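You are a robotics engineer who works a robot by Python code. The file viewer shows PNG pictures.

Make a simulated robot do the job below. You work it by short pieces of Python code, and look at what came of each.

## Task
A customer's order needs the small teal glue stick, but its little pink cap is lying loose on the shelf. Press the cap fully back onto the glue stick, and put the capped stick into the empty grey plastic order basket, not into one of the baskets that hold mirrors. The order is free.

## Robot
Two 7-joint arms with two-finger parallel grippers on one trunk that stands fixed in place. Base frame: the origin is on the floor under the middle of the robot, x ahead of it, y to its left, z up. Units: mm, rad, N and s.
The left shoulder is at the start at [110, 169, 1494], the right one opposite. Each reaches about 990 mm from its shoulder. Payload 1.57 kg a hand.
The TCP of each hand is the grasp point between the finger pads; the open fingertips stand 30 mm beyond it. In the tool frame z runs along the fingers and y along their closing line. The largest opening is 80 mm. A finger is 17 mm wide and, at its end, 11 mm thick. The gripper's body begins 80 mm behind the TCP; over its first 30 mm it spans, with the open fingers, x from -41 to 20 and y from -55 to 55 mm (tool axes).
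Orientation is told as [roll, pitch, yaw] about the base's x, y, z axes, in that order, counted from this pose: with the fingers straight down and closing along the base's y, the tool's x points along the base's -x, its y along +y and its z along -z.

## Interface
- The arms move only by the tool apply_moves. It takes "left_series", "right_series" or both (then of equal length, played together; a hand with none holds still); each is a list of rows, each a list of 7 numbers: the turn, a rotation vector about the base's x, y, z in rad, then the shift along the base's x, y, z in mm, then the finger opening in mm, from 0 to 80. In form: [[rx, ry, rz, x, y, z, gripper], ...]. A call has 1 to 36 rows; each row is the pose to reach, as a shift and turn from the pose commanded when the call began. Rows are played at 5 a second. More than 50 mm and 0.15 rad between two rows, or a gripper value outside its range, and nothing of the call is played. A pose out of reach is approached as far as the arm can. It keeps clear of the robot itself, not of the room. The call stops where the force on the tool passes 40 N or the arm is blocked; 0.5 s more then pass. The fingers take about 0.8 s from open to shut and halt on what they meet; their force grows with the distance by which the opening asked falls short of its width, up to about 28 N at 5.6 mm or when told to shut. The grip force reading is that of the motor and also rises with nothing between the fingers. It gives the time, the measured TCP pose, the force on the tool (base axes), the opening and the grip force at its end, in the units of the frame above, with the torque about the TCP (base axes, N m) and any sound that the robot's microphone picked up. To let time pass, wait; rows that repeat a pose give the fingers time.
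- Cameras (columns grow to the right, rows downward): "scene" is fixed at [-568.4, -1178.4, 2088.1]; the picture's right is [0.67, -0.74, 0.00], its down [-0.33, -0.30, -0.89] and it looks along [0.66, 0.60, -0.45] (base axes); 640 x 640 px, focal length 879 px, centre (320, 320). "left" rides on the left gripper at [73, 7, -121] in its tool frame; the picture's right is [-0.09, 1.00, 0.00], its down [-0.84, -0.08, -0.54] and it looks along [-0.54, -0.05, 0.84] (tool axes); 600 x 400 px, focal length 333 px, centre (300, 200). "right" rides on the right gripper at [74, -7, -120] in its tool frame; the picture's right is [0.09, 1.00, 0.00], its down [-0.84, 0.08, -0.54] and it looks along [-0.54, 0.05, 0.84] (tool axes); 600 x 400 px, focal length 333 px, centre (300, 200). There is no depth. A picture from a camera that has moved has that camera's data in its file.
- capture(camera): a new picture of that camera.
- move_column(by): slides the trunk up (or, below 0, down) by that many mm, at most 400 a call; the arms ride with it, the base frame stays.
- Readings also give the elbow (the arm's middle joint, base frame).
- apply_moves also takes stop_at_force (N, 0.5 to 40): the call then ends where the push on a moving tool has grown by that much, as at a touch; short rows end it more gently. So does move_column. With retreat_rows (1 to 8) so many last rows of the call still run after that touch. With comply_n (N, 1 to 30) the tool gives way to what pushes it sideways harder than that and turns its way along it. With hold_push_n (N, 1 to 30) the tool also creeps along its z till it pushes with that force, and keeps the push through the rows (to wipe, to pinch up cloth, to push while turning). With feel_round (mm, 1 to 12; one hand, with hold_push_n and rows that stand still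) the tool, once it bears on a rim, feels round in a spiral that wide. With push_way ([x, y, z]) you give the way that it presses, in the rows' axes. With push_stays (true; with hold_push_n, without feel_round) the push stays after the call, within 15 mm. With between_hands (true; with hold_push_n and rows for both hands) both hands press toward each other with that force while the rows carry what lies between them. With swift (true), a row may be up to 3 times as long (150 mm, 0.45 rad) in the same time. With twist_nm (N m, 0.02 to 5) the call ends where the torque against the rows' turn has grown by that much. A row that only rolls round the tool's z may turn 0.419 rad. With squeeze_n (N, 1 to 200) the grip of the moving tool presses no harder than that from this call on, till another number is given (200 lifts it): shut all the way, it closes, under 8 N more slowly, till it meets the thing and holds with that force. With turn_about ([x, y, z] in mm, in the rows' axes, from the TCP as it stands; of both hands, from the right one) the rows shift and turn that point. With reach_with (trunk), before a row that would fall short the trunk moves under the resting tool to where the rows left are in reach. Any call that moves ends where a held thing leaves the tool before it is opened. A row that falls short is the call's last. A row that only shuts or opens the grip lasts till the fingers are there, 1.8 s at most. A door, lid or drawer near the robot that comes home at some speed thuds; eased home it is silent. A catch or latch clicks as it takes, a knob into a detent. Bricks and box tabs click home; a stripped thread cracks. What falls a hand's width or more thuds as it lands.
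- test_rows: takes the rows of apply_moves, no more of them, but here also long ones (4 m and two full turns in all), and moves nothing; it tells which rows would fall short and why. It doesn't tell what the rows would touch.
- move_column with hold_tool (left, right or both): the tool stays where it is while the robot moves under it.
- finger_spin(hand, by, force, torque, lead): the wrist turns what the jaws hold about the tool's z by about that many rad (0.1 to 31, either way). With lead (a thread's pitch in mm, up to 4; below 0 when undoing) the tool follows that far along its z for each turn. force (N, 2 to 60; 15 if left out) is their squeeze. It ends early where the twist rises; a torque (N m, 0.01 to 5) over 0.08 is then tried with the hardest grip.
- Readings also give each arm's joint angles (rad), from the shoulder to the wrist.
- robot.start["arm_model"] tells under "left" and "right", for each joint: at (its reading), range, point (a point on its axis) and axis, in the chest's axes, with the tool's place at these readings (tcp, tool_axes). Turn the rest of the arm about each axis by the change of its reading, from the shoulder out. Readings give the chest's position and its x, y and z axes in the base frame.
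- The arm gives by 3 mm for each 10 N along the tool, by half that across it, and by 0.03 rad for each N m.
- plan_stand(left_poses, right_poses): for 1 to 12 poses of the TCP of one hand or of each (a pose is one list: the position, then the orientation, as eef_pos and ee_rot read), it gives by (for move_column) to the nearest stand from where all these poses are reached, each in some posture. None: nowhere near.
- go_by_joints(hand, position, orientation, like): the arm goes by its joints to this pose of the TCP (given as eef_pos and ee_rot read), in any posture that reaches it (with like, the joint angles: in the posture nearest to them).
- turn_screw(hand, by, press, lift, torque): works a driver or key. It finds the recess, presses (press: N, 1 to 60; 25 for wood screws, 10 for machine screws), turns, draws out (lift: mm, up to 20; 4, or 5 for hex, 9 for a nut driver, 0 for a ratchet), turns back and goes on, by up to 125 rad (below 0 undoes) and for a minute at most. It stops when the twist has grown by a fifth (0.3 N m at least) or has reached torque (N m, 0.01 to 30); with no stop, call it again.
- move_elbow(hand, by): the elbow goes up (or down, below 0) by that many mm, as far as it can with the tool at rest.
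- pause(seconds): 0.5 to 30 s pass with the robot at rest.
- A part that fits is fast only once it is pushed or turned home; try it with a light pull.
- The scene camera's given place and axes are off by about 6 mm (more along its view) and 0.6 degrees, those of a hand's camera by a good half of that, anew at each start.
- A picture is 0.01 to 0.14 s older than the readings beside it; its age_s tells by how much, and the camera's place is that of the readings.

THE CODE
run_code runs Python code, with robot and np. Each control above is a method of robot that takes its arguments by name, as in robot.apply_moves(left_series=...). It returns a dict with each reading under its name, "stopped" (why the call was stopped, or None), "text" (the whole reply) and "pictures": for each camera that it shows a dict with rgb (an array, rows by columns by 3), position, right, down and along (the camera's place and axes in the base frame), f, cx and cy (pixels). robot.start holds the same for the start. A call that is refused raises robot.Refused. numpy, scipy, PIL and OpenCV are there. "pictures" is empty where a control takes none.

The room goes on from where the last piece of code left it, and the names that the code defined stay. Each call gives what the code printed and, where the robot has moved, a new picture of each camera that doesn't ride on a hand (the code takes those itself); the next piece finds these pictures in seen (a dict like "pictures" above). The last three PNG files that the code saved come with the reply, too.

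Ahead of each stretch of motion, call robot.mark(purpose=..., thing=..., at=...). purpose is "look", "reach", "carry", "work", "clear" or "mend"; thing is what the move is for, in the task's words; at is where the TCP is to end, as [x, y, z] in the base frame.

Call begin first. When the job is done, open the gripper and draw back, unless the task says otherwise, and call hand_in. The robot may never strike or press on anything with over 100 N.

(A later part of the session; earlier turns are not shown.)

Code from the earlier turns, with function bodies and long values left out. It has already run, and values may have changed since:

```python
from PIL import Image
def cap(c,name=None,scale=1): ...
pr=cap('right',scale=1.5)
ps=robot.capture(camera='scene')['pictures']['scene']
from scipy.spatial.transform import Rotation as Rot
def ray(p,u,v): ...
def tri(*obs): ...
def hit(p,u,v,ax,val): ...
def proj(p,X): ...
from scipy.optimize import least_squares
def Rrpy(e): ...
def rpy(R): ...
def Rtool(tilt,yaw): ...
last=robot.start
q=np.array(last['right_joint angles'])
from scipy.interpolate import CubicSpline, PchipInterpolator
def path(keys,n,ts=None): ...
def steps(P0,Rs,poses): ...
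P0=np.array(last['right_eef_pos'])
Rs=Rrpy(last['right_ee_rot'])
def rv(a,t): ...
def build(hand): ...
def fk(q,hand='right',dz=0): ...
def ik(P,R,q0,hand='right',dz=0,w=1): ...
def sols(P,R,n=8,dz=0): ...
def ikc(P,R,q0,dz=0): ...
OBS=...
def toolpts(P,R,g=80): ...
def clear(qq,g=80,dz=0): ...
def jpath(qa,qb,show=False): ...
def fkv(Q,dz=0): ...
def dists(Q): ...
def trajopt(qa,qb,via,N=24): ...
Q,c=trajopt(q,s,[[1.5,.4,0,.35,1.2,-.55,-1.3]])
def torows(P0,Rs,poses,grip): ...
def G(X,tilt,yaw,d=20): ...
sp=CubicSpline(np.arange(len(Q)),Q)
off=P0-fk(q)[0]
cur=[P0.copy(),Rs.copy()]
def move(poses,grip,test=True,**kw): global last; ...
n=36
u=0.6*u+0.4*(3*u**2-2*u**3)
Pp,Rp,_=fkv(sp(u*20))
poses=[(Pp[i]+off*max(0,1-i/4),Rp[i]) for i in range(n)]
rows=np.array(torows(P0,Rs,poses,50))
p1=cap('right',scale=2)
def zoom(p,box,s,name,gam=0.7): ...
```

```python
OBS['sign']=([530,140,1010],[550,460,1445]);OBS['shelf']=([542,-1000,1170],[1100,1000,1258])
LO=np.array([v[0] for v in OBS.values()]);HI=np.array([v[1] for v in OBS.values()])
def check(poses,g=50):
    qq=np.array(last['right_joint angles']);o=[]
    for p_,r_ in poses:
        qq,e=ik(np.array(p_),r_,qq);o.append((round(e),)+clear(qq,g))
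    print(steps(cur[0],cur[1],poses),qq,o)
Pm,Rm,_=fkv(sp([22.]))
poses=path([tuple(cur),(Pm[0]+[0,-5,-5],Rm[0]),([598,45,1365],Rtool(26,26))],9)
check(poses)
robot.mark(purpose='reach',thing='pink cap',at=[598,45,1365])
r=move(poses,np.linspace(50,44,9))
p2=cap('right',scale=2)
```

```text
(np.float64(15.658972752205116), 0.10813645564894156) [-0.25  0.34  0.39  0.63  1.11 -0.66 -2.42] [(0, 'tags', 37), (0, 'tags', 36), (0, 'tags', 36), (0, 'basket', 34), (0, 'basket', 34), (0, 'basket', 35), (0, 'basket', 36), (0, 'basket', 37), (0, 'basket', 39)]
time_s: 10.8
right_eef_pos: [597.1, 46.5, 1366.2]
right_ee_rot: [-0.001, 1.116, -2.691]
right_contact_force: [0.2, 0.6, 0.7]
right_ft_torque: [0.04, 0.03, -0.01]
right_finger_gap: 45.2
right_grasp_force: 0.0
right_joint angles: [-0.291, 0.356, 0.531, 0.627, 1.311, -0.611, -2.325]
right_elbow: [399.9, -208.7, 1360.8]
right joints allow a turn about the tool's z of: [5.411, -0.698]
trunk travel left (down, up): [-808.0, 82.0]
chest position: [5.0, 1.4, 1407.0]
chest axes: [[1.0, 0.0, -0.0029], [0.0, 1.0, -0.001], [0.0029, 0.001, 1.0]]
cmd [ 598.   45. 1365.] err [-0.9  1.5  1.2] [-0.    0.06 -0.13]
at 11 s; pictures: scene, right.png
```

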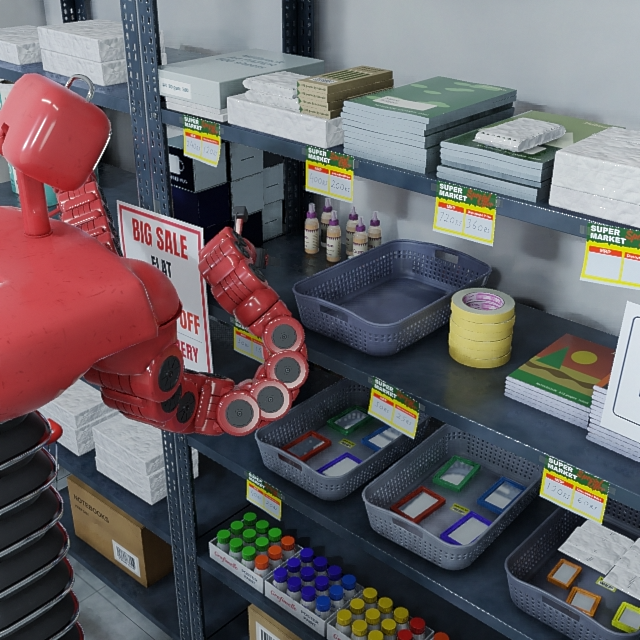

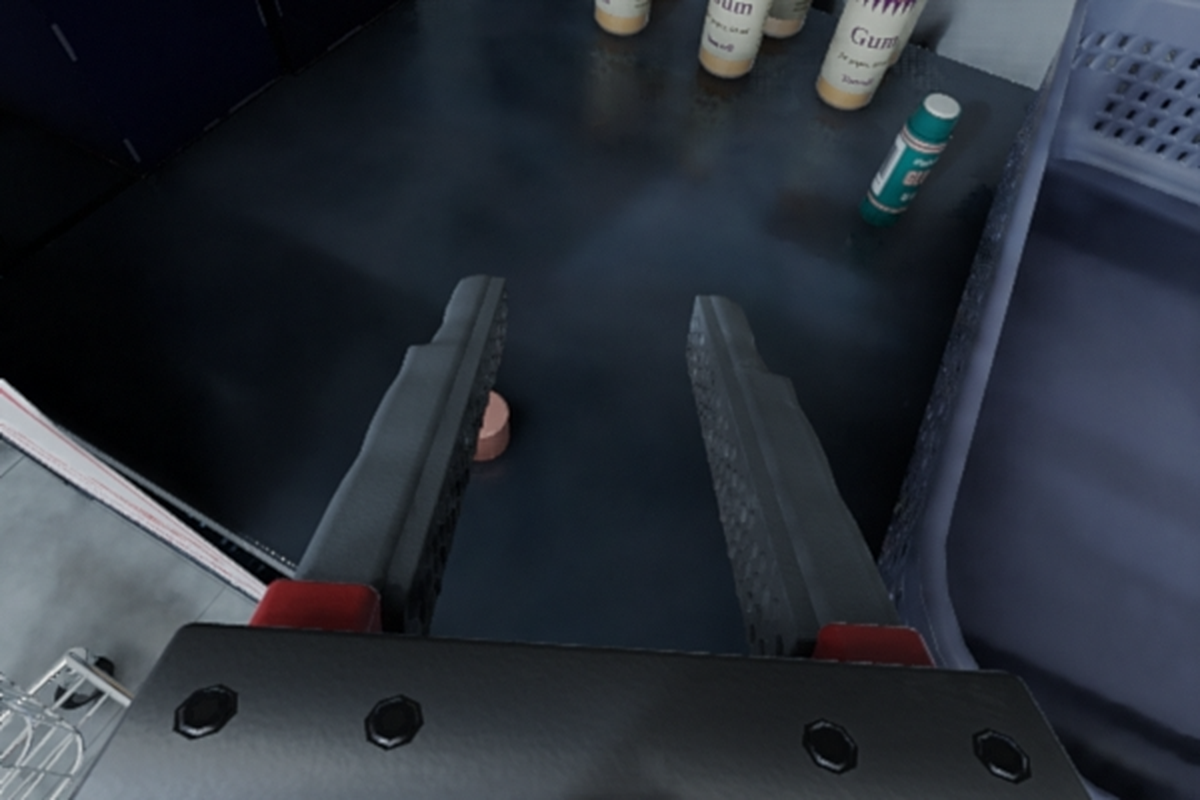

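```python
zoom(p2,(415,35,495,125),12,'a.png');zoom(p2,(220,185,280,245),14,'b.png');zoom(p1,(295,205,340,245),20,'c.png')
print('sticktop',tri((ps,351.5,257.5),(p1,446.5,1.5),(p2,941/2,106/2)),tri((p1,446.5,1.5),(p2,941/2,106/2)))
print('base',hit(p2,879/2,212/2,2,1258))
print('cap',tri((p1,312,222),(p2,485/2,413/2)))
for z in (1325,1335): print([hit(p2,u/2,v/2,2,z) for u,v in ((1075,10),(1020,170),(960,370),(922,540))],[hit(p1,u/2,v/2,2,z) for u,v in ((933,0),(803,375))])
print('sign',hit(p2,0,380/2,0,543),hit(p2,265/2,585/2,0,543),hit(p2,0,435/2,0,543),hit(p2,0,435/2,1,150),hit(p2,255/2,600/2,1,150))
```

```text
sticktop (array([ 837.74,   -2.06, 1315.04]), [4.7, 1.9, 2.9]) (array([ 837.28,   -1.63, 1312.53]), [0.4, 0.4])
base [ 826.1    -0.93 1258.  ]
cap (array([ 621.72,   99.1 , 1271.09]), [0.4, 0.4])
[array([ 931.3 ,  -40.21, 1325.  ]), array([ 792.17,  -36.56, 1325.  ]), array([ 684.01,  -36.11, 1325.  ]), array([ 623.45,  -38.93, 1325.  ])] [array([ 815.01,  -29.08, 1325.  ]), array([ 648.49,  -29.3 , 1325.  ])]
[array([ 906.13,  -36.5 , 1335.  ]), array([ 775.64,  -33.07, 1335.  ]), array([ 674.2 ,  -32.65, 1335.  ]), array([ 617.39,  -35.3 , 1335.  ])] [array([ 802.03,  -35.91, 1335.  ]), array([ 644.26,  -36.13, 1335.  ])]
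sign [ 543.    221.91 1298.49] [ 543.    212.61 1085.14] [543.   750.74 749.69] [ 529.03  150.   1354.68] [ 531.28  150.   1213.59]
at 11 s; pictures: a.png, b.png, c.png
```

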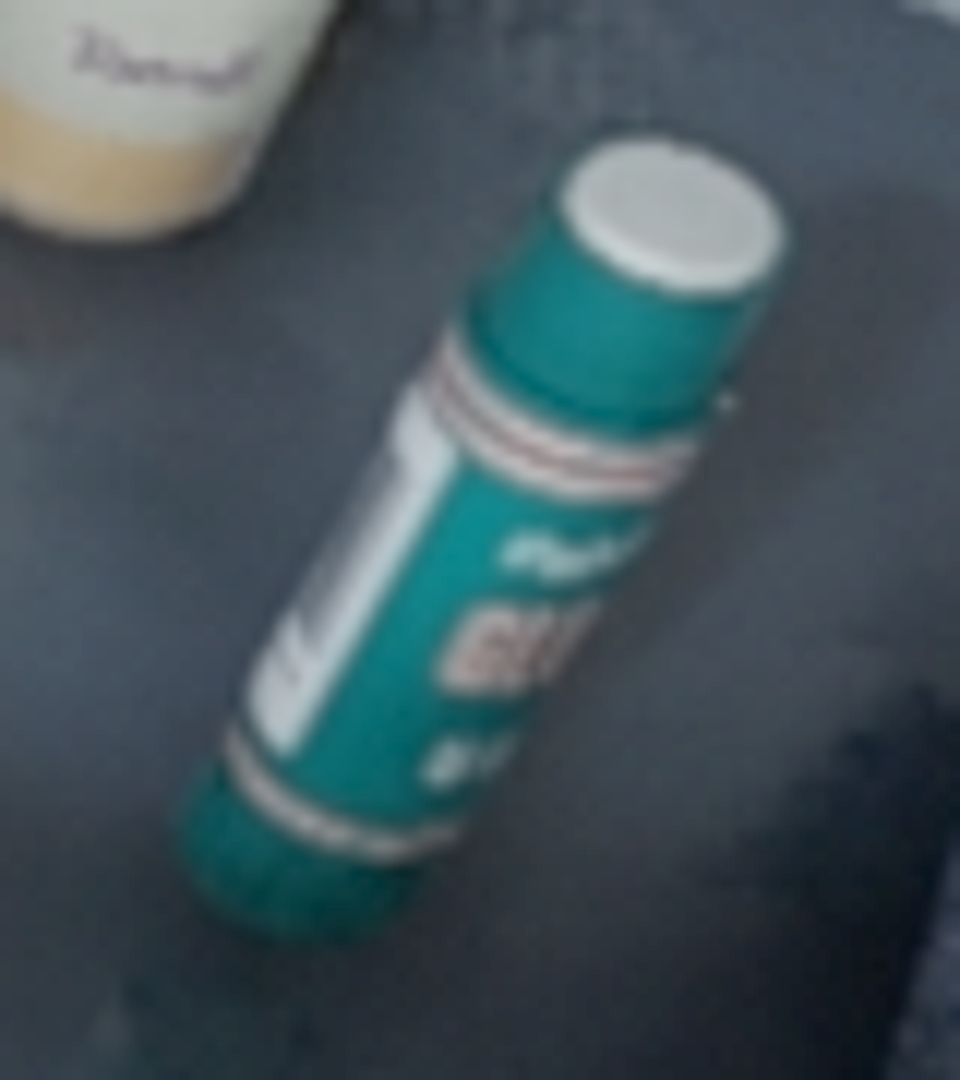

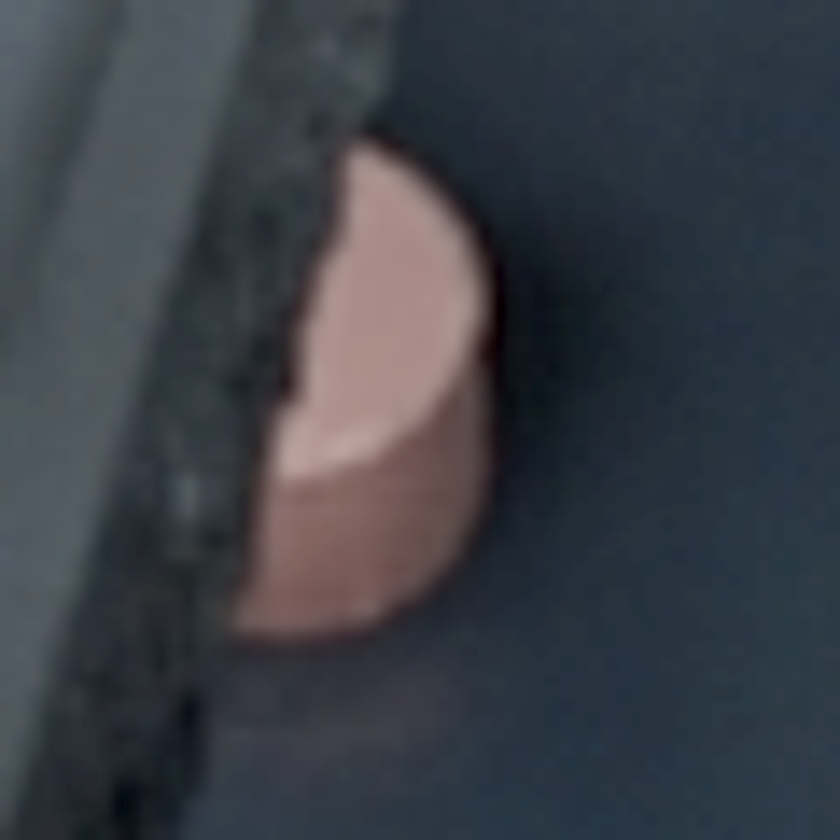

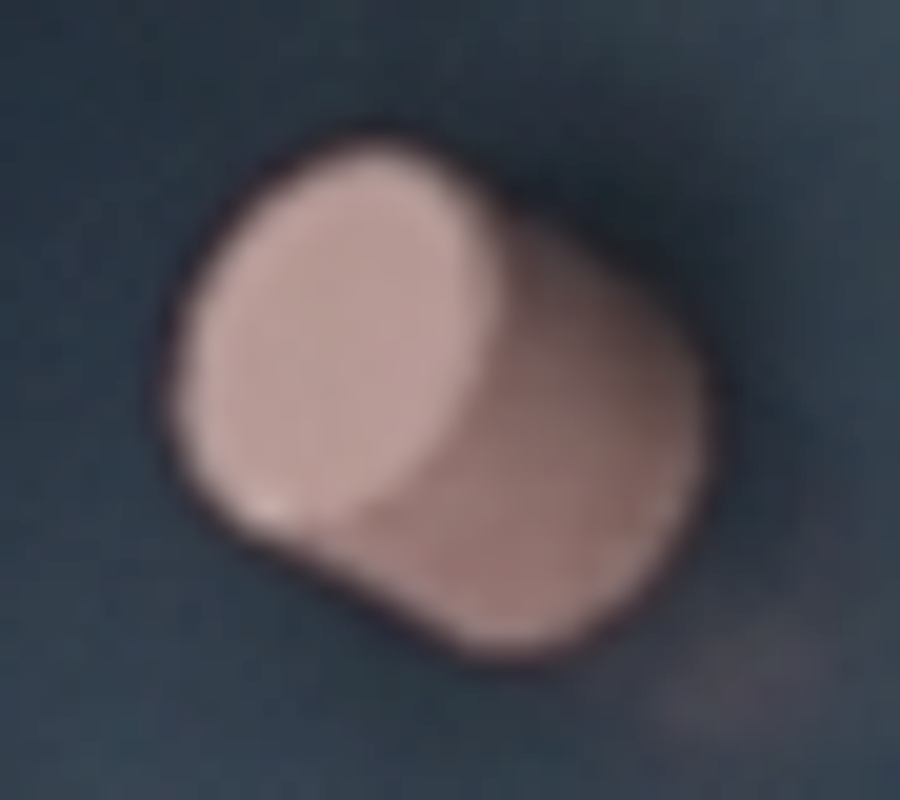

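```python
OBS['shelf']=([542,-1000,1170],[1100,1000,1251]);OBS['basket']=([595,-290,1250],[985,-31,1332])
del OBS['tags']
OBS['tag1']=([538,85,1570],[550,210,1660]);OBS['tag2']=([538,-262,1570],[550,-128,1660])
for tilt in (30,33,36):
  for yw in (-15,-22):
    more=[G([612,93,1295],tilt,33),G([622,99,1266],tilt,33),G([640,95,1310],tilt,28),G([730,50,1355],tilt,3),G([837,-2,1360],tilt,yw),G([837,-2,1312],tilt,yw),G([830,-2,1410],tilt-5,yw),G([800,-150,1410],tilt-5,-20),G([800,-150,1316],tilt,-20)]
    print(tilt,yw,robot.test_rows(right_series=torows(*cur,more,44))['text'])
    qq=np.array(last['right_joint angles'])
    for p_,r_ in more:
        qq,e,mg=ikc(p_,r_,qq);print('  ',qq,round(e,1),round(mg,2),clear(qq,22))
```

```text
30 -15 every row is in reach
   [-0.36  0.29  0.49  0.61  1.18 -0.59 -2.49] 0.1 0.15 ('shelf', 32)
   [-0.39  0.25  0.47  0.6   1.06 -0.57 -2.54] 0.1 0.17 ('shelf', 3)
   [-0.49  0.3   0.5   0.58  1.04 -0.61 -2.52] 0.0 0.22 ('basket', 35)
   [-0.9   0.36  0.51  0.43  0.31 -0.64 -2.73] 0.1 0.13 ('column', 39)
   [-0.03  0.5  -0.33  0.21 -0.8  -0.52 -2.56] 0.0 0.42 ('basket', 19)
   [-0.    0.46 -0.36  0.23 -0.89 -0.5  -2.55] 0.0 0.45 ('basket', 2)
   [-0.03  0.52 -0.34  0.23 -0.85 -0.52 -2.6 ] 0.0 0.39 ('tag1', 21)
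   [ 0.33  0.45 -0.52  0.32 -1.03 -0.54 -2.87] 0.1 0.13 ('tag2', 41)
   [ 0.28  0.37 -0.52  0.34 -1.1  -0.51 -2.91] 0.2 0.09 ('basket', -10)
30 -22 every row is in reach
   [-0.36  0.29  0.49  0.61  1.18 -0.59 -2.49] 0.1 0.15 ('shelf', 32)
   [-0.39  0.25  0.47  0.6   1.06 -0.57 -2.54] 0.1 0.17 ('shelf', 3)
   [-0.49  0.3   0.5   0.58  1.04 -0.61 -2.52] 0.0 0.22 ('basket', 35)
   [-0.9   0.36  0.51  0.43  0.31 -0.64 -2.73] 0.1 0.13 ('column', 39)
   [-0.4   0.51 -0.08  0.2  -0.78 -0.52 -2.52] 0.0 0.4 ('basket', 19)
   [-0.21  0.48 -0.22  0.21 -0.89 -0.51 -2.44] 0.0 0.51 ('basket', 2)
   [-0.39  0.52 -0.11  0.21 -0.86 -0.52 -2.56] 0.0 0.36 ('tag1', 16)
   [-0.72  0.44  0.43  0.35 -0.13 -0.57 -2.88] 0.1 0.12 ('tag2', 42)
   [-0.65  0.36  0.44  0.38  0.03 -0.58 -2.73] 0.0 0.27 ('basket', -10)
33 -15 every row is in reach
   [-0.4   0.3   0.5   0.59  1.22 -0.6  -2.5 ] 0.0 0.21 ('shelf', 32)
   [-0.42  0.27  0.48  0.59  1.1  -0.59 -2.55] 0.0 0.23 ('shelf', 3)
   [-0.53  0.32  0.52  0.56  1.08 -0.62 -2.55] 0.1 0.17 ('sign', 34)
   [-0.95  0.38  0.52  0.41  0.3  -0.64 -2.77] 0.1 0.11 ('column', 37)
   [-0.08  0.52 -0.28  0.2  -0.71 -0.53 -2.58] 0.0 0.38 ('basket', 18)
   [ 0.    0.48 -0.35  0.21 -0.81 -0.51 -2.54] 0.0 0.46 ('basket', 2)
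   [-0.09  0.53 -0.29  0.22 -0.77 -0.54 -2.61] 0.0 0.34 ('tag1', 13)
   [ 0.35  0.47 -0.51  0.3  -0.95 -0.57 -2.84] 0.1 0.17 ('tag2', 30)
   [ 0.31  0.39 -0.52  0.32 -1.04 -0.54 -2.89] 0.1 0.12 ('basket', -10)
33 -22 every row is in reach
   [-0.4   0.3   0.5   0.59  1.22 -0.6  -2.5 ] 0.0 0.21 ('shelf', 32)
   [-0.42  0.27  0.48  0.59  1.1  -0.59 -2.55] 0.0 0.23 ('shelf', 3)
   [-0.53  0.32  0.52  0.56  1.08 -0.62 -2.55] 0.1 0.17 ('sign', 34)
   [-0.95  0.38  0.52  0.41  0.3  -0.64 -2.77] 0.1 0.11 ('column', 37)
   [-0.44  0.53 -0.04  0.18 -0.72 -0.52 -2.52] 0.0 0.34 ('basket', 18)
   [-0.29  0.49 -0.16  0.2  -0.8  -0.52 -2.47] 0.0 0.47 ('basket', 2)
   [-0.45  0.54 -0.06  0.19 -0.79 -0.53 -2.56] 0.0 0.31 ('tag1', 7)
   [-0.71  0.46  0.4   0.34 -0.17 -0.58 -2.92] 0.1 0.08 ('tag2', 32)
   [-0.68  0.38  0.44  0.36  0.03 -0.58 -2.76] 0.0 0.24 ('basket', -10)
36 -15 every row is in reach
   [-0.44  0.32  0.52  0.58  1.26 -0.62 -2.53] 0.0 0.18 ('shelf', 32)
   [-0.46  0.28  0.5   0.57  1.14 -0.6  -2.57] 0.0 0.23 ('shelf', 3)
   [-0.57  0.33  0.53  0.54  1.11 -0.64 -2.57] 0.1 0.12 ('sign', 32)
   [-1.    0.4   0.53  0.39  0.27 -0.65 -2.83] 0.1 0.1 ('column', 35)
   [-0.16  0.53 -0.21  0.2  -0.63 -0.54 -2.6 ] 0.0 0.33 ('basket', 18)
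   [-0.01  0.5  -0.32  0.2  -0.72 -0.52 -2.54] 0.0 0.44 ('basket', 2)
   [-0.17  0.54 -0.22  0.21 -0.69 -0.55 -2.63] 0.0 0.3 ('tag1', 7)
   [ 0.38  0.5  -0.5   0.29 -0.85 -0.59 -2.79] 0.0 0.21 ('tag2', 19)
   [ 0.34  0.41 -0.51  0.31 -0.97 -0.56 -2.85] 0.1 0.15 ('basket', -10)
36 -22 every row is in reach
   [-0.44  0.32  0.52  0.58  1.26 -0.62 -2.53] 0.0 0.18 ('shelf', 32)
   [-0.46  0.28  0.5   0.57  1.14 -0.6  -2.57] 0.0 0.23 ('shelf', 3)
   [-0.57  0.33  0.53  0.54  1.11 -0.64 -2.57] 0.1 0.12 ('sign', 32)
   [-1.    0.4   0.53  0.39  0.27 -0.65 -2.83] 0.1 0.1 ('column', 35)
   [-0.44  0.56 -0.03  0.15 -0.67 -0.53 -2.51] 0.0 0.26 ('basket', 18)
   [-0.42  0.51 -0.05  0.19 -0.69 -0.52 -2.51] 0.0 0.42 ('basket', 2)
   [-0.46  0.57 -0.04  0.17 -0.74 -0.53 -2.55] 0.0 0.24 ('tag1', 0)
   [-0.67  0.48  0.35  0.33 -0.23 -0.59 -2.95] 0.1 0.05 ('tag2', 24)
   [-0.7   0.41  0.44  0.34  0.01 -0.59 -2.81] 0.0 0.2 ('basket', -10)
at 11 s; pictures: scene
```

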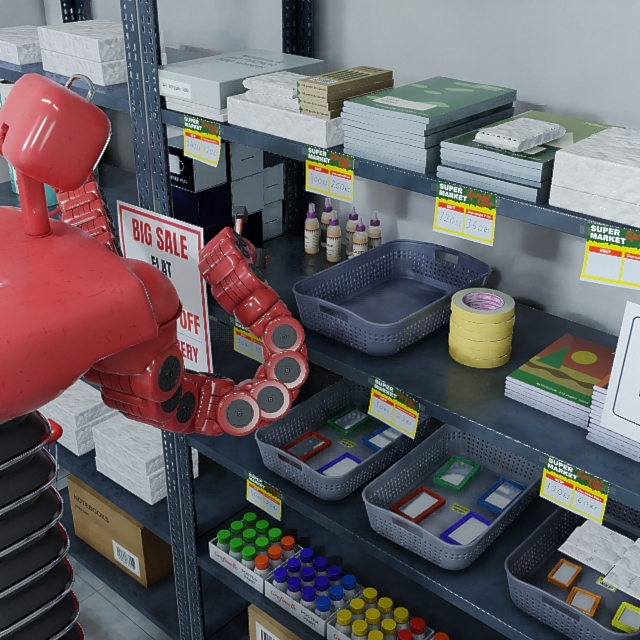

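```python
TILT=32
tgt=G([611,91,1290],TILT,33)
poses=path([tuple(cur),tgt],7);check(poses,44)
robot.mark(purpose='reach',thing='pink cap',at=[float(v) for v in tgt[0]])
r=move(poses,44)
p3=cap('right',scale=2);st3=r
```

```text
(np.float64(12.670863894786539), 0.02748374128943873) [-0.38  0.29  0.53  0.6   1.25 -0.58 -2.48] [(0, 'basket', 49), (0, 'basket', 48), (0, 'basket', 48), (0, 'basket', 47), (0, 'shelf', 44), (0, 'shelf', 34), (0, 'shelf', 27)]
time_s: 12.9
right_eef_pos: [594.7, 83.4, 1302.2]
right_ee_rot: [0.001, 1.013, -2.566]
right_contact_force: [0.1, -0.8, 0.9]
right_ft_torque: [0.0, 0.02, 0.0]
right_finger_gap: 45.2
right_grasp_force: 0.0
right_joint angles: [-0.386, 0.3, 0.534, 0.604, 1.262, -0.585, -2.459]
right_elbow: [401.3, -189.5, 1318.3]
right joints allow a turn about the tool's z of: [5.585, -0.524]
trunk travel left (down, up): [-808.0, 82.0]
chest position: [4.1, 1.6, 1405.0]
chest axes: [[1.0, 0.0, -0.0028], [0.0, 1.0, -0.001], [0.0028, 0.001, 1.0]]
cmd [ 596.78   81.76 1300.6 ] err [-2.08  1.64  1.6 ] [-0.   -0.05 -0.07]
at 13 s; pictures: scene, right.png
```

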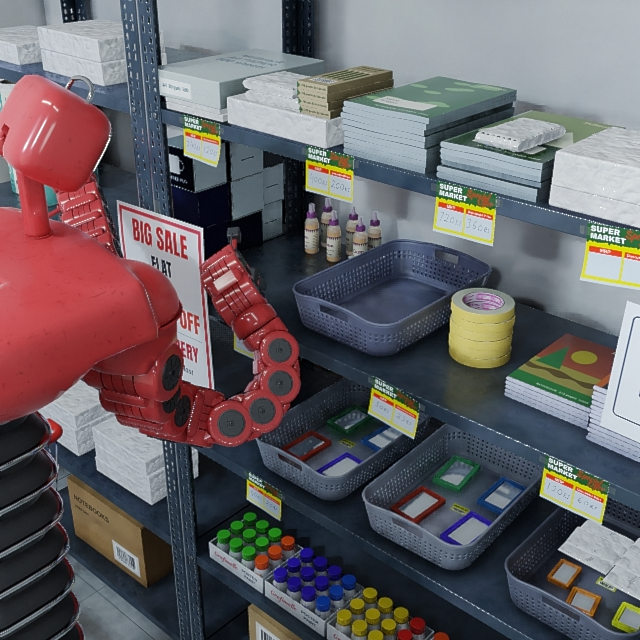

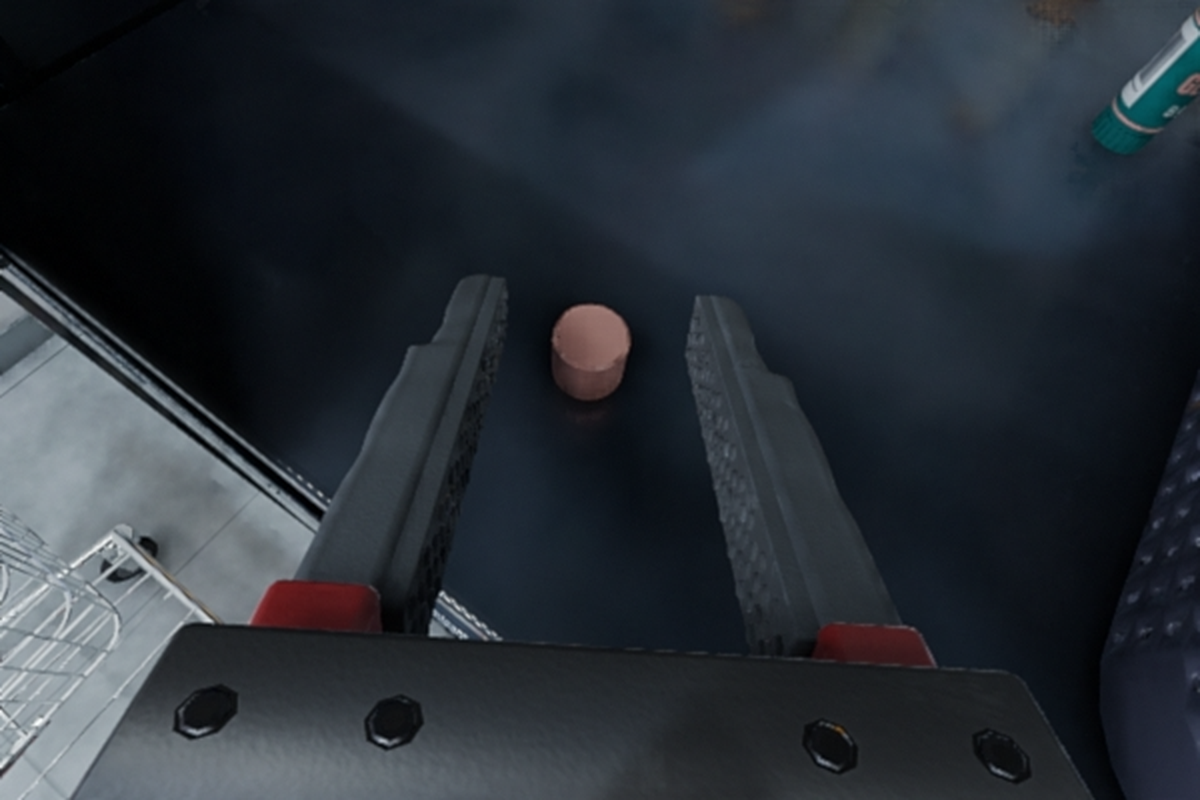

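```python
import cv2
from scipy.ndimage import map_coordinates, gaussian_filter
from PIL import ImageDraw
def projn(p,X):
    d=np.atleast_2d(X)-p['position'];z=d@p['along']
    return np.c_[p['cx']+p['f']*(d@p['right'])/z,p['cy']+p['f']*(d@p['down'])/z]
def circ(c,r,n=72):
    a=np.linspace(0,2*np.pi,n,endpoint=False);return np.c_[c[0]+r*np.cos(a),c[1]+r*np.sin(a),np.full(n,c[2])]
def overlay(p,box,s,name,curves,gam=0.7):
    I=Image.fromarray(p['rgb']).crop(box).resize((int((box[2]-box[0])*s),int((box[3]-box[1])*s)),Image.BICUBIC).point(lambda v:min(255,int(255*(v/255)**gam)))
    D=ImageDraw.Draw(I)
    for X in curves:
        for u,v in (projn(p,X)-box[:2])*s: D.ellipse((u-1.5,v-1.5,u+1.5,v+1.5),fill=(255,255,0))
    I.save(name)
def contour(p,box,fn,s=8):
    a=p['rgb'][box[1]:box[3],box[0]:box[2]].astype(np.float32)
    a=cv2.resize(a,None,fx=s,fy=s,interpolation=cv2.INTER_CUBIC)
    cs,_=cv2.findContours(fn(a).astype(np.uint8),cv2.RETR_EXTERNAL,cv2.CHAIN_APPROX_NONE)
    c=max(cs,key=cv2.contourArea)[:,0].astype(float)
    return ((c+.5)/s+box[:2])[::6]
def pinkmask(a):
    mx=cv2.dilate(a[...,0],np.ones((33,33)));mn=cv2.erode(a[...,0],np.ones((33,33)))
    return (a[...,0]>np.maximum(45,(mx+15)/2))&(a[...,0]>a[...,2]+3)
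c1=contour(p1,(295,205,340,245),pinkmask);c3=contour(p3,(265,140,330,210),pinkmask);c2=contour(p2,(220,185,280,245),pinkmask)
c2=c2[c2[:,0]>247.5-(c2[:,1]-195)*0.24]
def sil_res(p,c,X):
    h=cv2.convexHull(projn(p,X).astype(np.float32),returnPoints=False)[:,0];H=projn(p,X)[h]
    e=np.roll(H,-1,0)-H;nn=np.c_[e[:,1],-e[:,0]];nn/=np.linalg.norm(nn,axis=1)[:,None]+1e-12
    nn*=np.sign(((H-H.mean(0))*nn).sum(1))[:,None]
    return (c@nn.T-(H*nn).sum(1)).max(1)
def capX(x): return np.vstack([circ(x[:3],x[3]),circ([x[0],x[1],x[2]-x[4]],x[3])])
for use in ([(p1,c1),(p2,c2),(p3,c3)],[(p2,c2),(p3,c3)],[(p1,c1),(p3,c3)]):
    s=least_squares(lambda x:np.concatenate([sil_res(p,c,capX(x)) for p,c in use]),[622,99,1271,10.5,20],loss='soft_l1',f_scale=.4);print(s.x,s.fun.std())
capfit=s.x
Pt=np.array(last['right_eef_pos']);Rt=Rrpy(last['right_ee_rot'])
print('cam in tool',Rt.T@(p3['position']-Pt))
fing=np.array([Pt+Rt@[x,sy*22.6,z] for sy in (1,-1) for x in (-8.5,0,8.5) for z in range(30,-60,-10)])
overlay(p3,(180,110,420,290),6,'a.png',[capX(s.x),fing])
```

```text
[ 620.75  100.49 1270.73    9.88   20.26] 1.582054051702343
[ 616.62   98.1  1278.16    9.65   18.5 ] 1.590308716837325
[ 620.84  100.39 1270.41   10.07   19.87] 1.1583684601187947
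cam in tool [  73.89   -5.84 -120.37]
at 13 s; pictures: a.png
```

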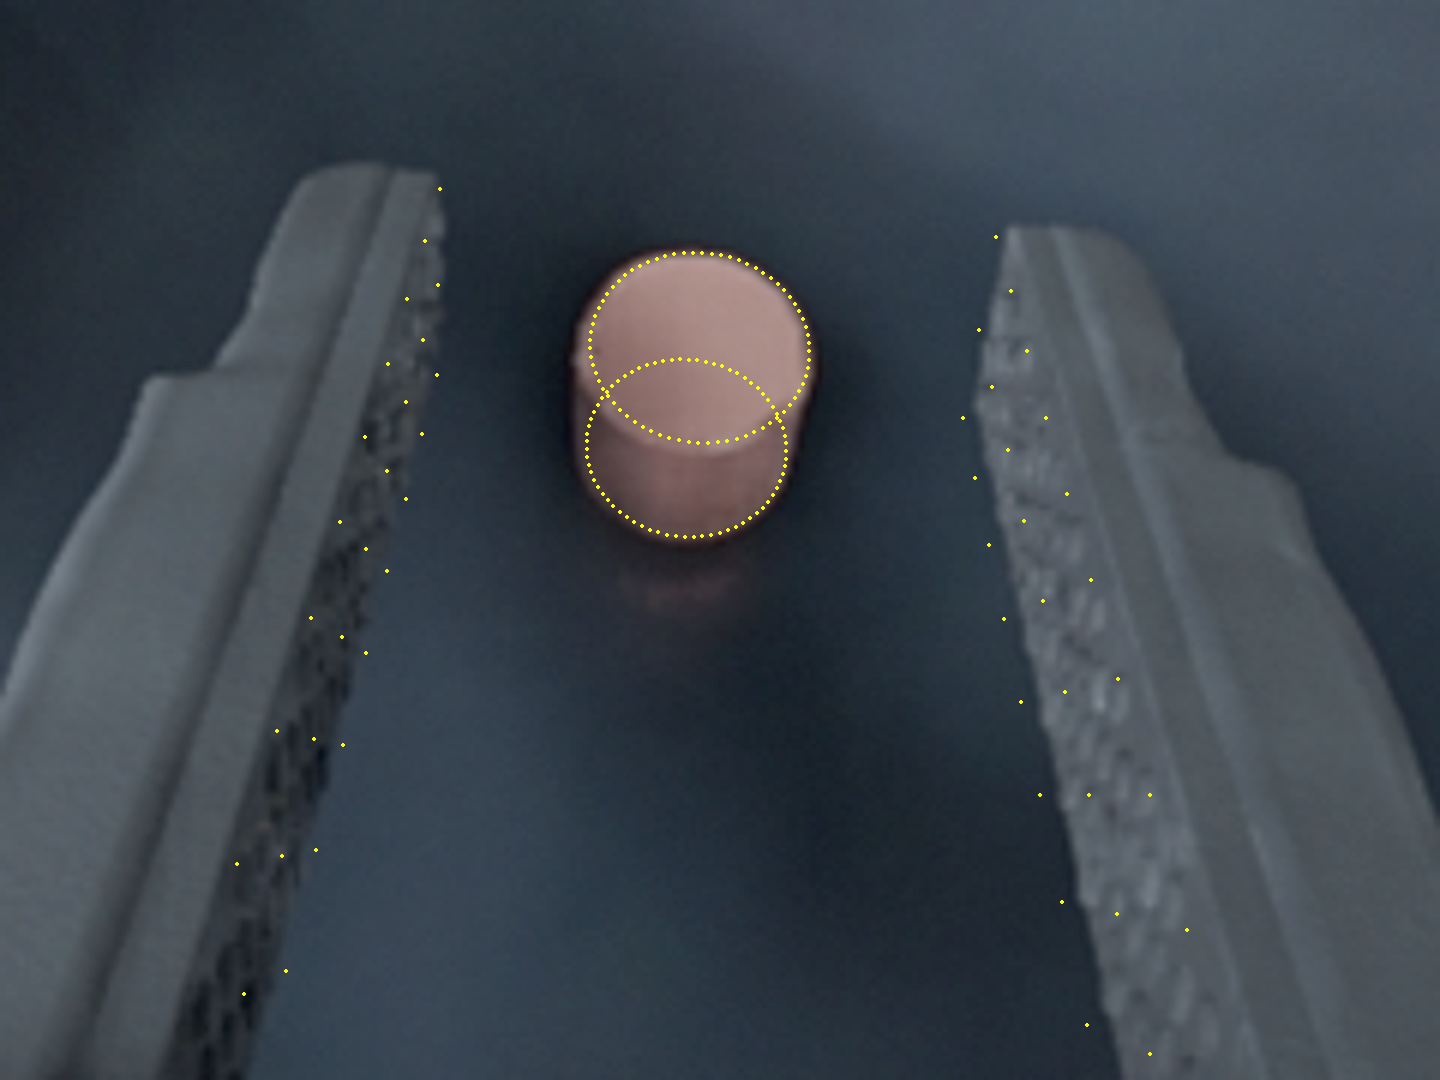

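```python
pinkmask=lambda a:(a[...,0]>42)&(a[...,0]>a[...,2]+2)
c1=contour(p1,(295,205,331,245),pinkmask);c3=contour(p3,(265,140,330,202),pinkmask)
s=least_squares(lambda x:np.concatenate([sil_res(p,c,capX(x)) for p,c in [(p1,c1),(p3,c3)]]),[622,99,1271,10.5,20],loss='soft_l1',f_scale=.4);print(s.x,s.fun.std())
cur[0]=cur[0]+[-1.6,1.5,1.4]
tgt=G([620.3,100.0,1266.3],TILT,33,19)
poses=path([tuple(cur),tgt],6)
robot.mark(purpose='reach',thing='pink cap',at=[float(v) for v in tgt[0]])
r=move(poses,np.linspace(44,36,6),stop_at_force=4)
p4=cap('right',scale=2);st4=r
```

```text
[ 621.03  100.66 1270.01   10.53   19.38] 0.8279655055858091
time_s: 15.2
right_eef_pos: [606.4, 90.6, 1277.0]
right_ee_rot: [0.003, 1.007, -2.561]
right_contact_force: [0.0, -0.6, -0.3]
right_ft_torque: [-0.01, -0.01, -0.02]
right_finger_gap: 35.9
right_grasp_force: 0.0
right_joint angles: [-0.438, 0.271, 0.543, 0.592, 1.173, -0.562, -2.505]
right_elbow: [399.0, -180.4, 1293.5]
right joints allow a turn about the tool's z of: [5.76, -0.524]
trunk travel left (down, up): [-808.0, 82.0]
chest position: [4.2, 1.6, 1405.0]
chest axes: [[1.0, 0.0, -0.0028], [0.0, 1.0, -0.001], [0.0028, 0.001, 1.0]]
cmd [ 606.79   91.22 1276.37] err [-0.39 -0.62  0.63] [-0.24  0.2   0.12]
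at 15 s; pictures: scene, right.png
```

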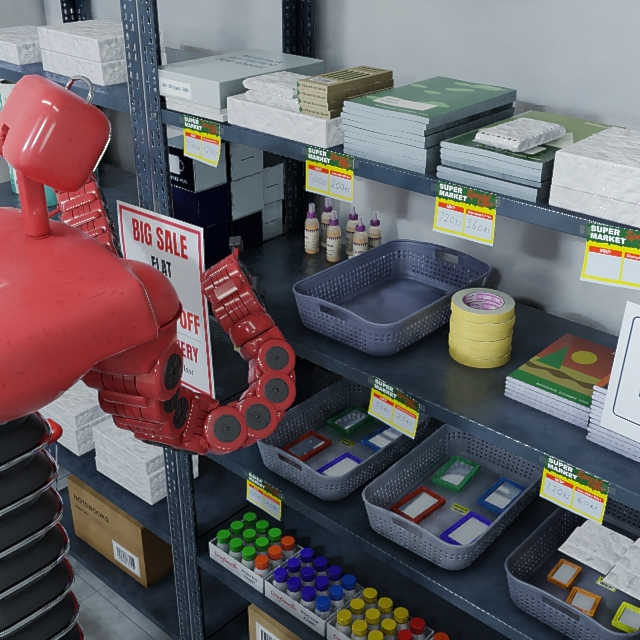

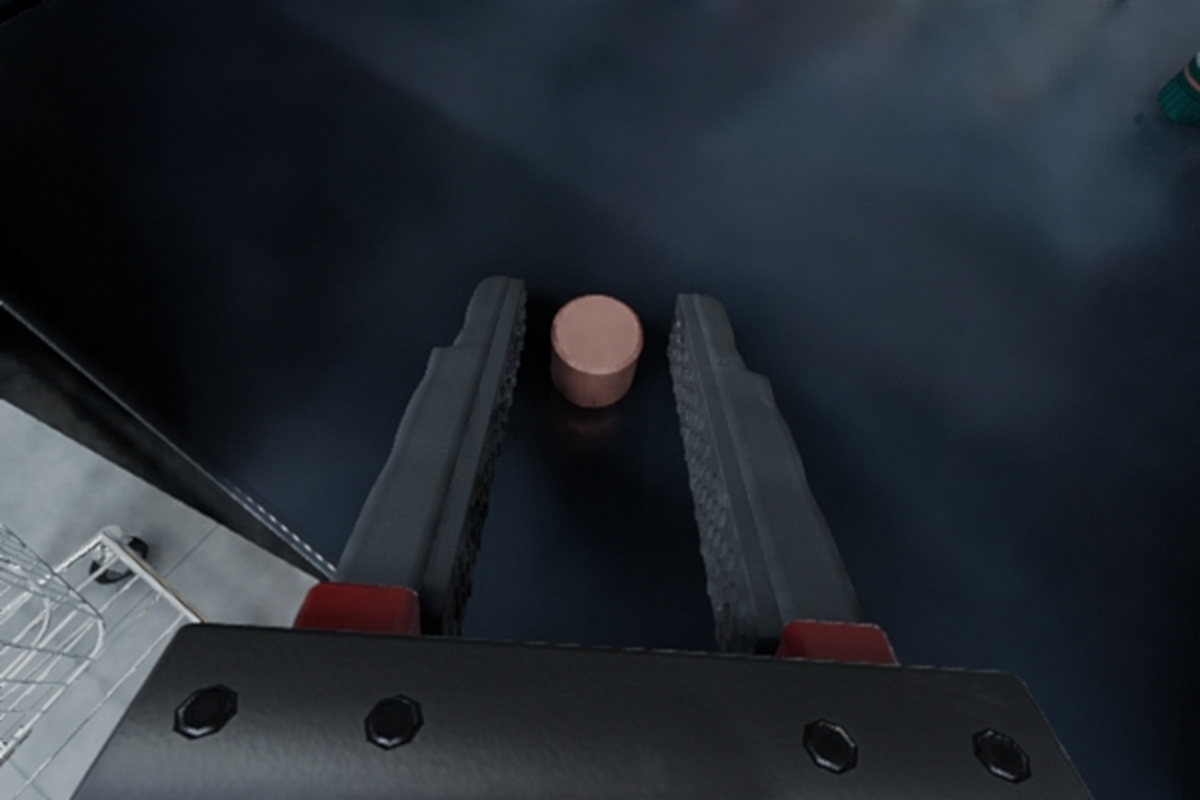

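```python
r=move([tuple(cur)]*5,[28,22,16,0,0],test=False)
p5=cap('right',scale=2);st5=r
c4=contour(p4,(265,135,330,206),pinkmask);c5=contour(p5,(265,135,330,206),pinkmask)
s=least_squares(lambda x:np.concatenate([sil_res(p,c,capX(x)) for p,c in [(p1,c1),(p3,c3),(p4,c4)]]),[622,99,1271,10.5,20],loss='soft_l1',f_scale=.4);print(s.x,s.fun.std());capfit=s.x
overlay(p5,(250,125,350,225),10,'a.png',[capX(s.x)]);overlay(p4,(250,125,350,225),10,'b.png',[capX(s.x)])
```

```text
time_s: 17.0
right_eef_pos: [606.2, 90.3, 1277.1]
right_ee_rot: [0.007, 1.011, -2.564]
right_contact_force: [0.3, -0.3, 0.6]
right_mean force: [0.1, -0.04, 0.02]
right_ft_torque: [-0.01, -0.02, 0.0]
right_finger_gap: 20.6
right_grasp_force: 27.4
right_joint angles: [-0.435, 0.271, 0.543, 0.592, 1.173, -0.562, -2.503]
right_elbow: [399.5, -178.5, 1292.3]
right joints allow a turn about the tool's z of: [5.76, -0.524]
trunk travel left (down, up): [-808.0, 82.0]
chest position: [4.1, 1.6, 1405.1]
chest axes: [[1.0, 0.0, -0.0028], [0.0, 1.0, -0.001], [0.0028, 0.001, 1.0]]
cmd [ 606.79   91.22 1276.37] err [-0.59 -0.92  0.73] [-0.22 -0.05 -0.25]
[ 622.19  101.98 1270.55   10.43   20.74] 1.644813883954032
at 17 s; pictures: scene, right.png, a.png, b.png
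```

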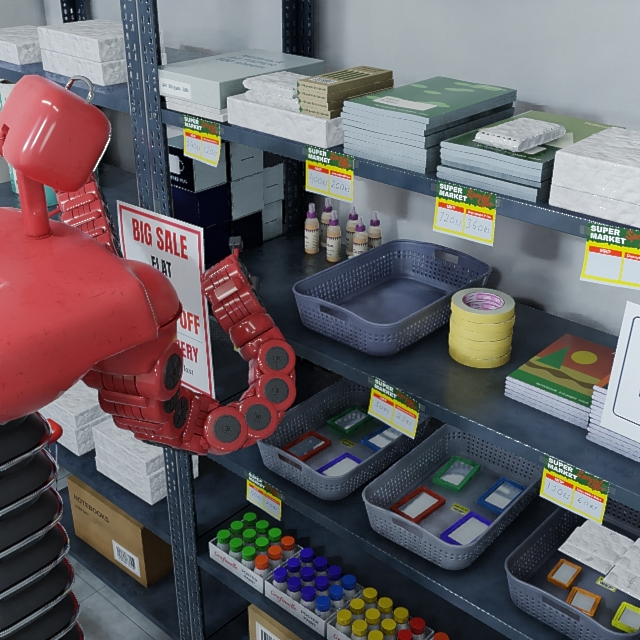

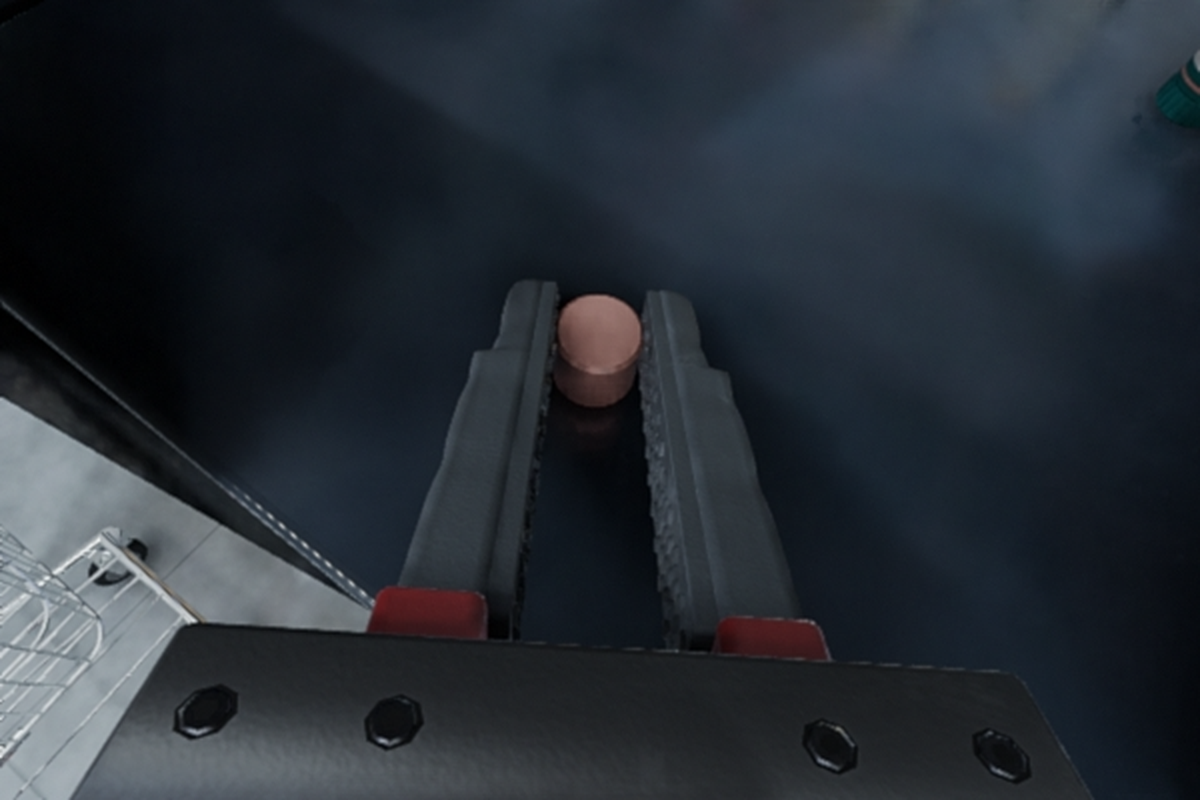

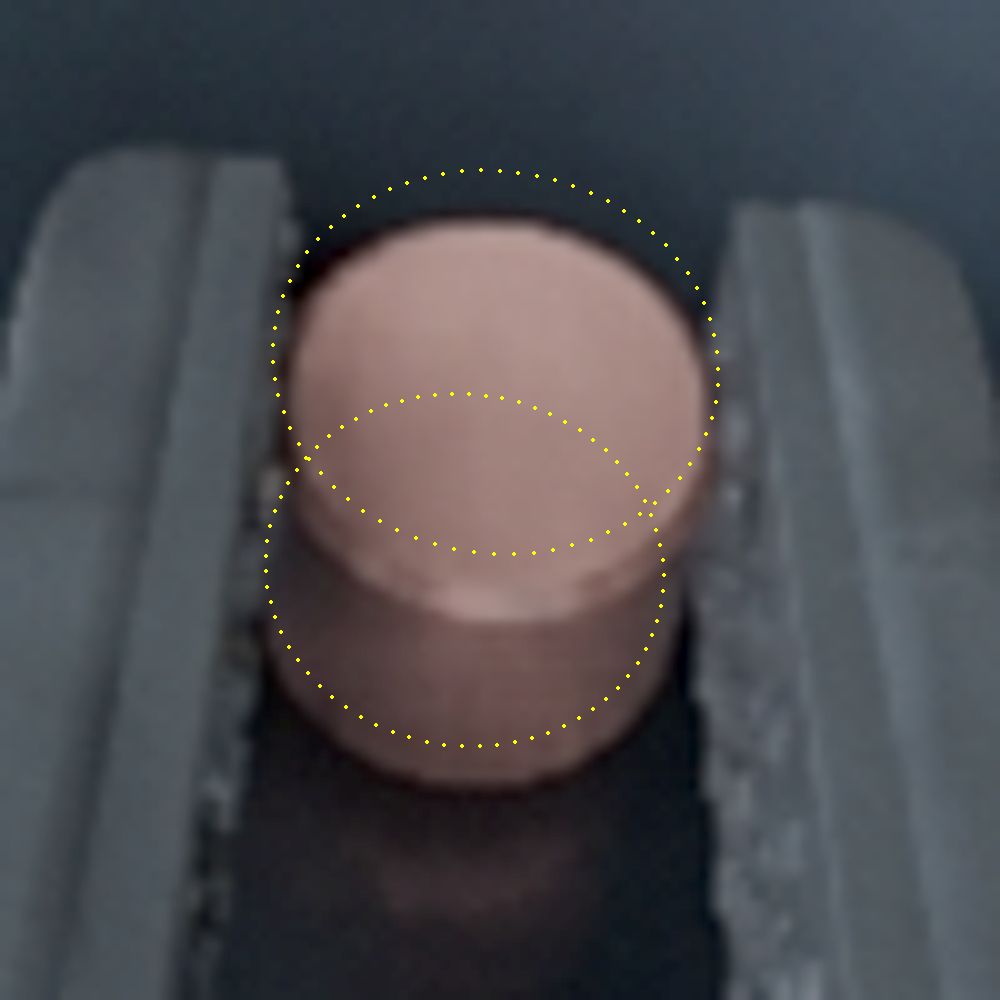

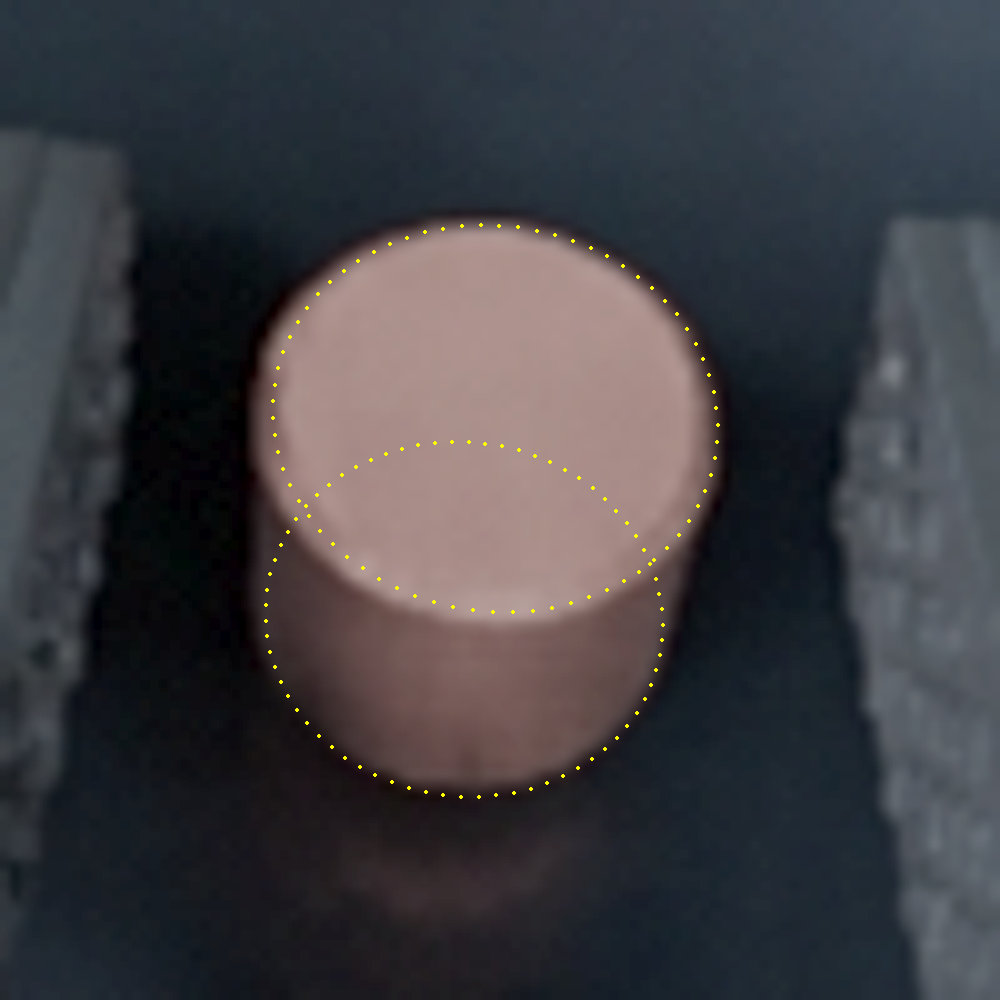

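```python
def camR(p): return np.c_[p['right'],p['down'],p['along']]
np.set_printoptions(precision=4)
for p,st in ((pr,robot.start),(p3,st3),(p4,st4),(p5,st5)):
    Pt=np.array(st['right_eef_pos']);Rt=Rrpy(st['right_ee_rot'])
    print(p['position'],Rt.T@(p['position']-Pt),(Rt.T@camR(p)).T.ravel())
for k in range(3):
    r=robot.capture(camera='right');p=r['pictures']['right'];print(r.keys(),p['position'],p['along'])
print(r['text'])
```

```text
[ 415.8 -566.8 1308. ] [  74.2287   -7.448  -121.6518] [ 0.0951  0.9954 -0.0008 -0.8363  0.0794 -0.5426 -0.5401  0.0523  0.84  ]
[ 538.6   54.1 1428.6] [  73.8887   -5.8378 -120.3704] [ 0.0918  0.9958  0.0012 -0.8363  0.0778 -0.5428 -0.5405  0.0488  0.84  ]
[ 551.4   64.  1405. ] [  75.8168   -7.5685 -119.6289] [ 0.0914  0.9958 -0.0023 -0.8371  0.0756 -0.5418 -0.5394  0.0515  0.8405]
[ 549.3   62.5 1403.5] [  73.7332   -6.9348 -120.4273] [ 0.0918  0.9958  0.0032 -0.8362  0.0789 -0.5427 -0.5407  0.0471  0.8399]
dict_keys(['stopped', 'text', 'taken', 'pictures']) [ 549.3   62.5 1403.5] [ 0.3844  0.1873 -0.904 ]
dict_keys(['stopped', 'text', 'taken', 'pictures']) [ 549.3   62.5 1403.5] [ 0.3844  0.1873 -0.904 ]
dict_keys(['stopped', 'text', 'taken', 'pictures']) [ 549.3   62.5 1403.5] [ 0.3844  0.1873 -0.904 ]
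taken
at 17 s; pictures: none, as the robot has not moved
```

```python
np.set_printoptions(precision=2)
HEp=np.array([74.2,-7.0,-120.4]);HER=Rot.from_matrix(np.mean([Rrpy(st['right_ee_rot']).T@camR(p) for p,st in ((pr,robot.start),(p3,st3),(p4,st4),(p5,st5))],0)).as_matrix()
YW=-18
tgt=G([836.5,-1.5,1368],TILT,YW,19)
keys=[tuple(cur),G([630,98,1305],TILT,30,19),G([725,62,1358],TILT,4,19),tgt]
poses=path(keys,18,[0,.2,.6,1]);check(poses,21)
robot.mark(purpose='carry',thing='pink cap',at=[float(v) for v in tgt[0]])
r=move(poses,0)
p6=cap('right',scale=2);st6=r;cm6=tuple(cur)
zoom(p6,(250,130,350,270),8,'a.png')
```

```text
(np.float64(21.53284828826335), 0.08835843364946282) [-0.8   0.54  0.23  0.17 -0.57 -0.47 -2.68] [(0, 'shelf', 10), (0, 'shelf', 19), (0, 'shelf', 29), (0, 'sign', 35), (0, 'sign', 33), (0, 'sign', 31), (0, 'sign', 30), (0, 'sign', 34), (0, 'sign', 39), (0, 'column', 33), (0, 'column', 28), (0, 'column', 26), (0, 'column', 29), (0, 'tag1', 33), (0, 'tag1', 29), (0, 'chest', 27), (0, 'chest', 27), (0, 'basket', 26)]
time_s: 21.3
right_eef_pos: [819.1, 3.8, 1378.3]
right_ee_rot: [0.004, 1.009, 2.833]
right_contact_force: [0.0, 0.1, 0.5]
right_ft_torque: [0.04, -0.04, 0.01]
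right_finger_gap: 20.6
right_grasp_force: 27.8
right_joint angles: [-0.977, 0.574, 0.335, 0.129, -0.6, -0.435, -2.686]
right_elbow: [444.2, 41.4, 1423.4]
right joints allow a turn about the tool's z of: [5.585, -0.349]
trunk travel left (down, up): [-808.0, 82.0]
chest position: [4.9, 1.8, 1408.9]
chest axes: [[1.0, 0.0001, -0.0031], [-0.0001, 1.0, -0.0015], [0.0031, 0.0015, 1.0]]
cmd [ 821.18    3.48 1378.07] err [-2.08  0.32  0.23] [-0.06  0.22  0.12]
at 21 s; pictures: scene, right.png, a.png
```

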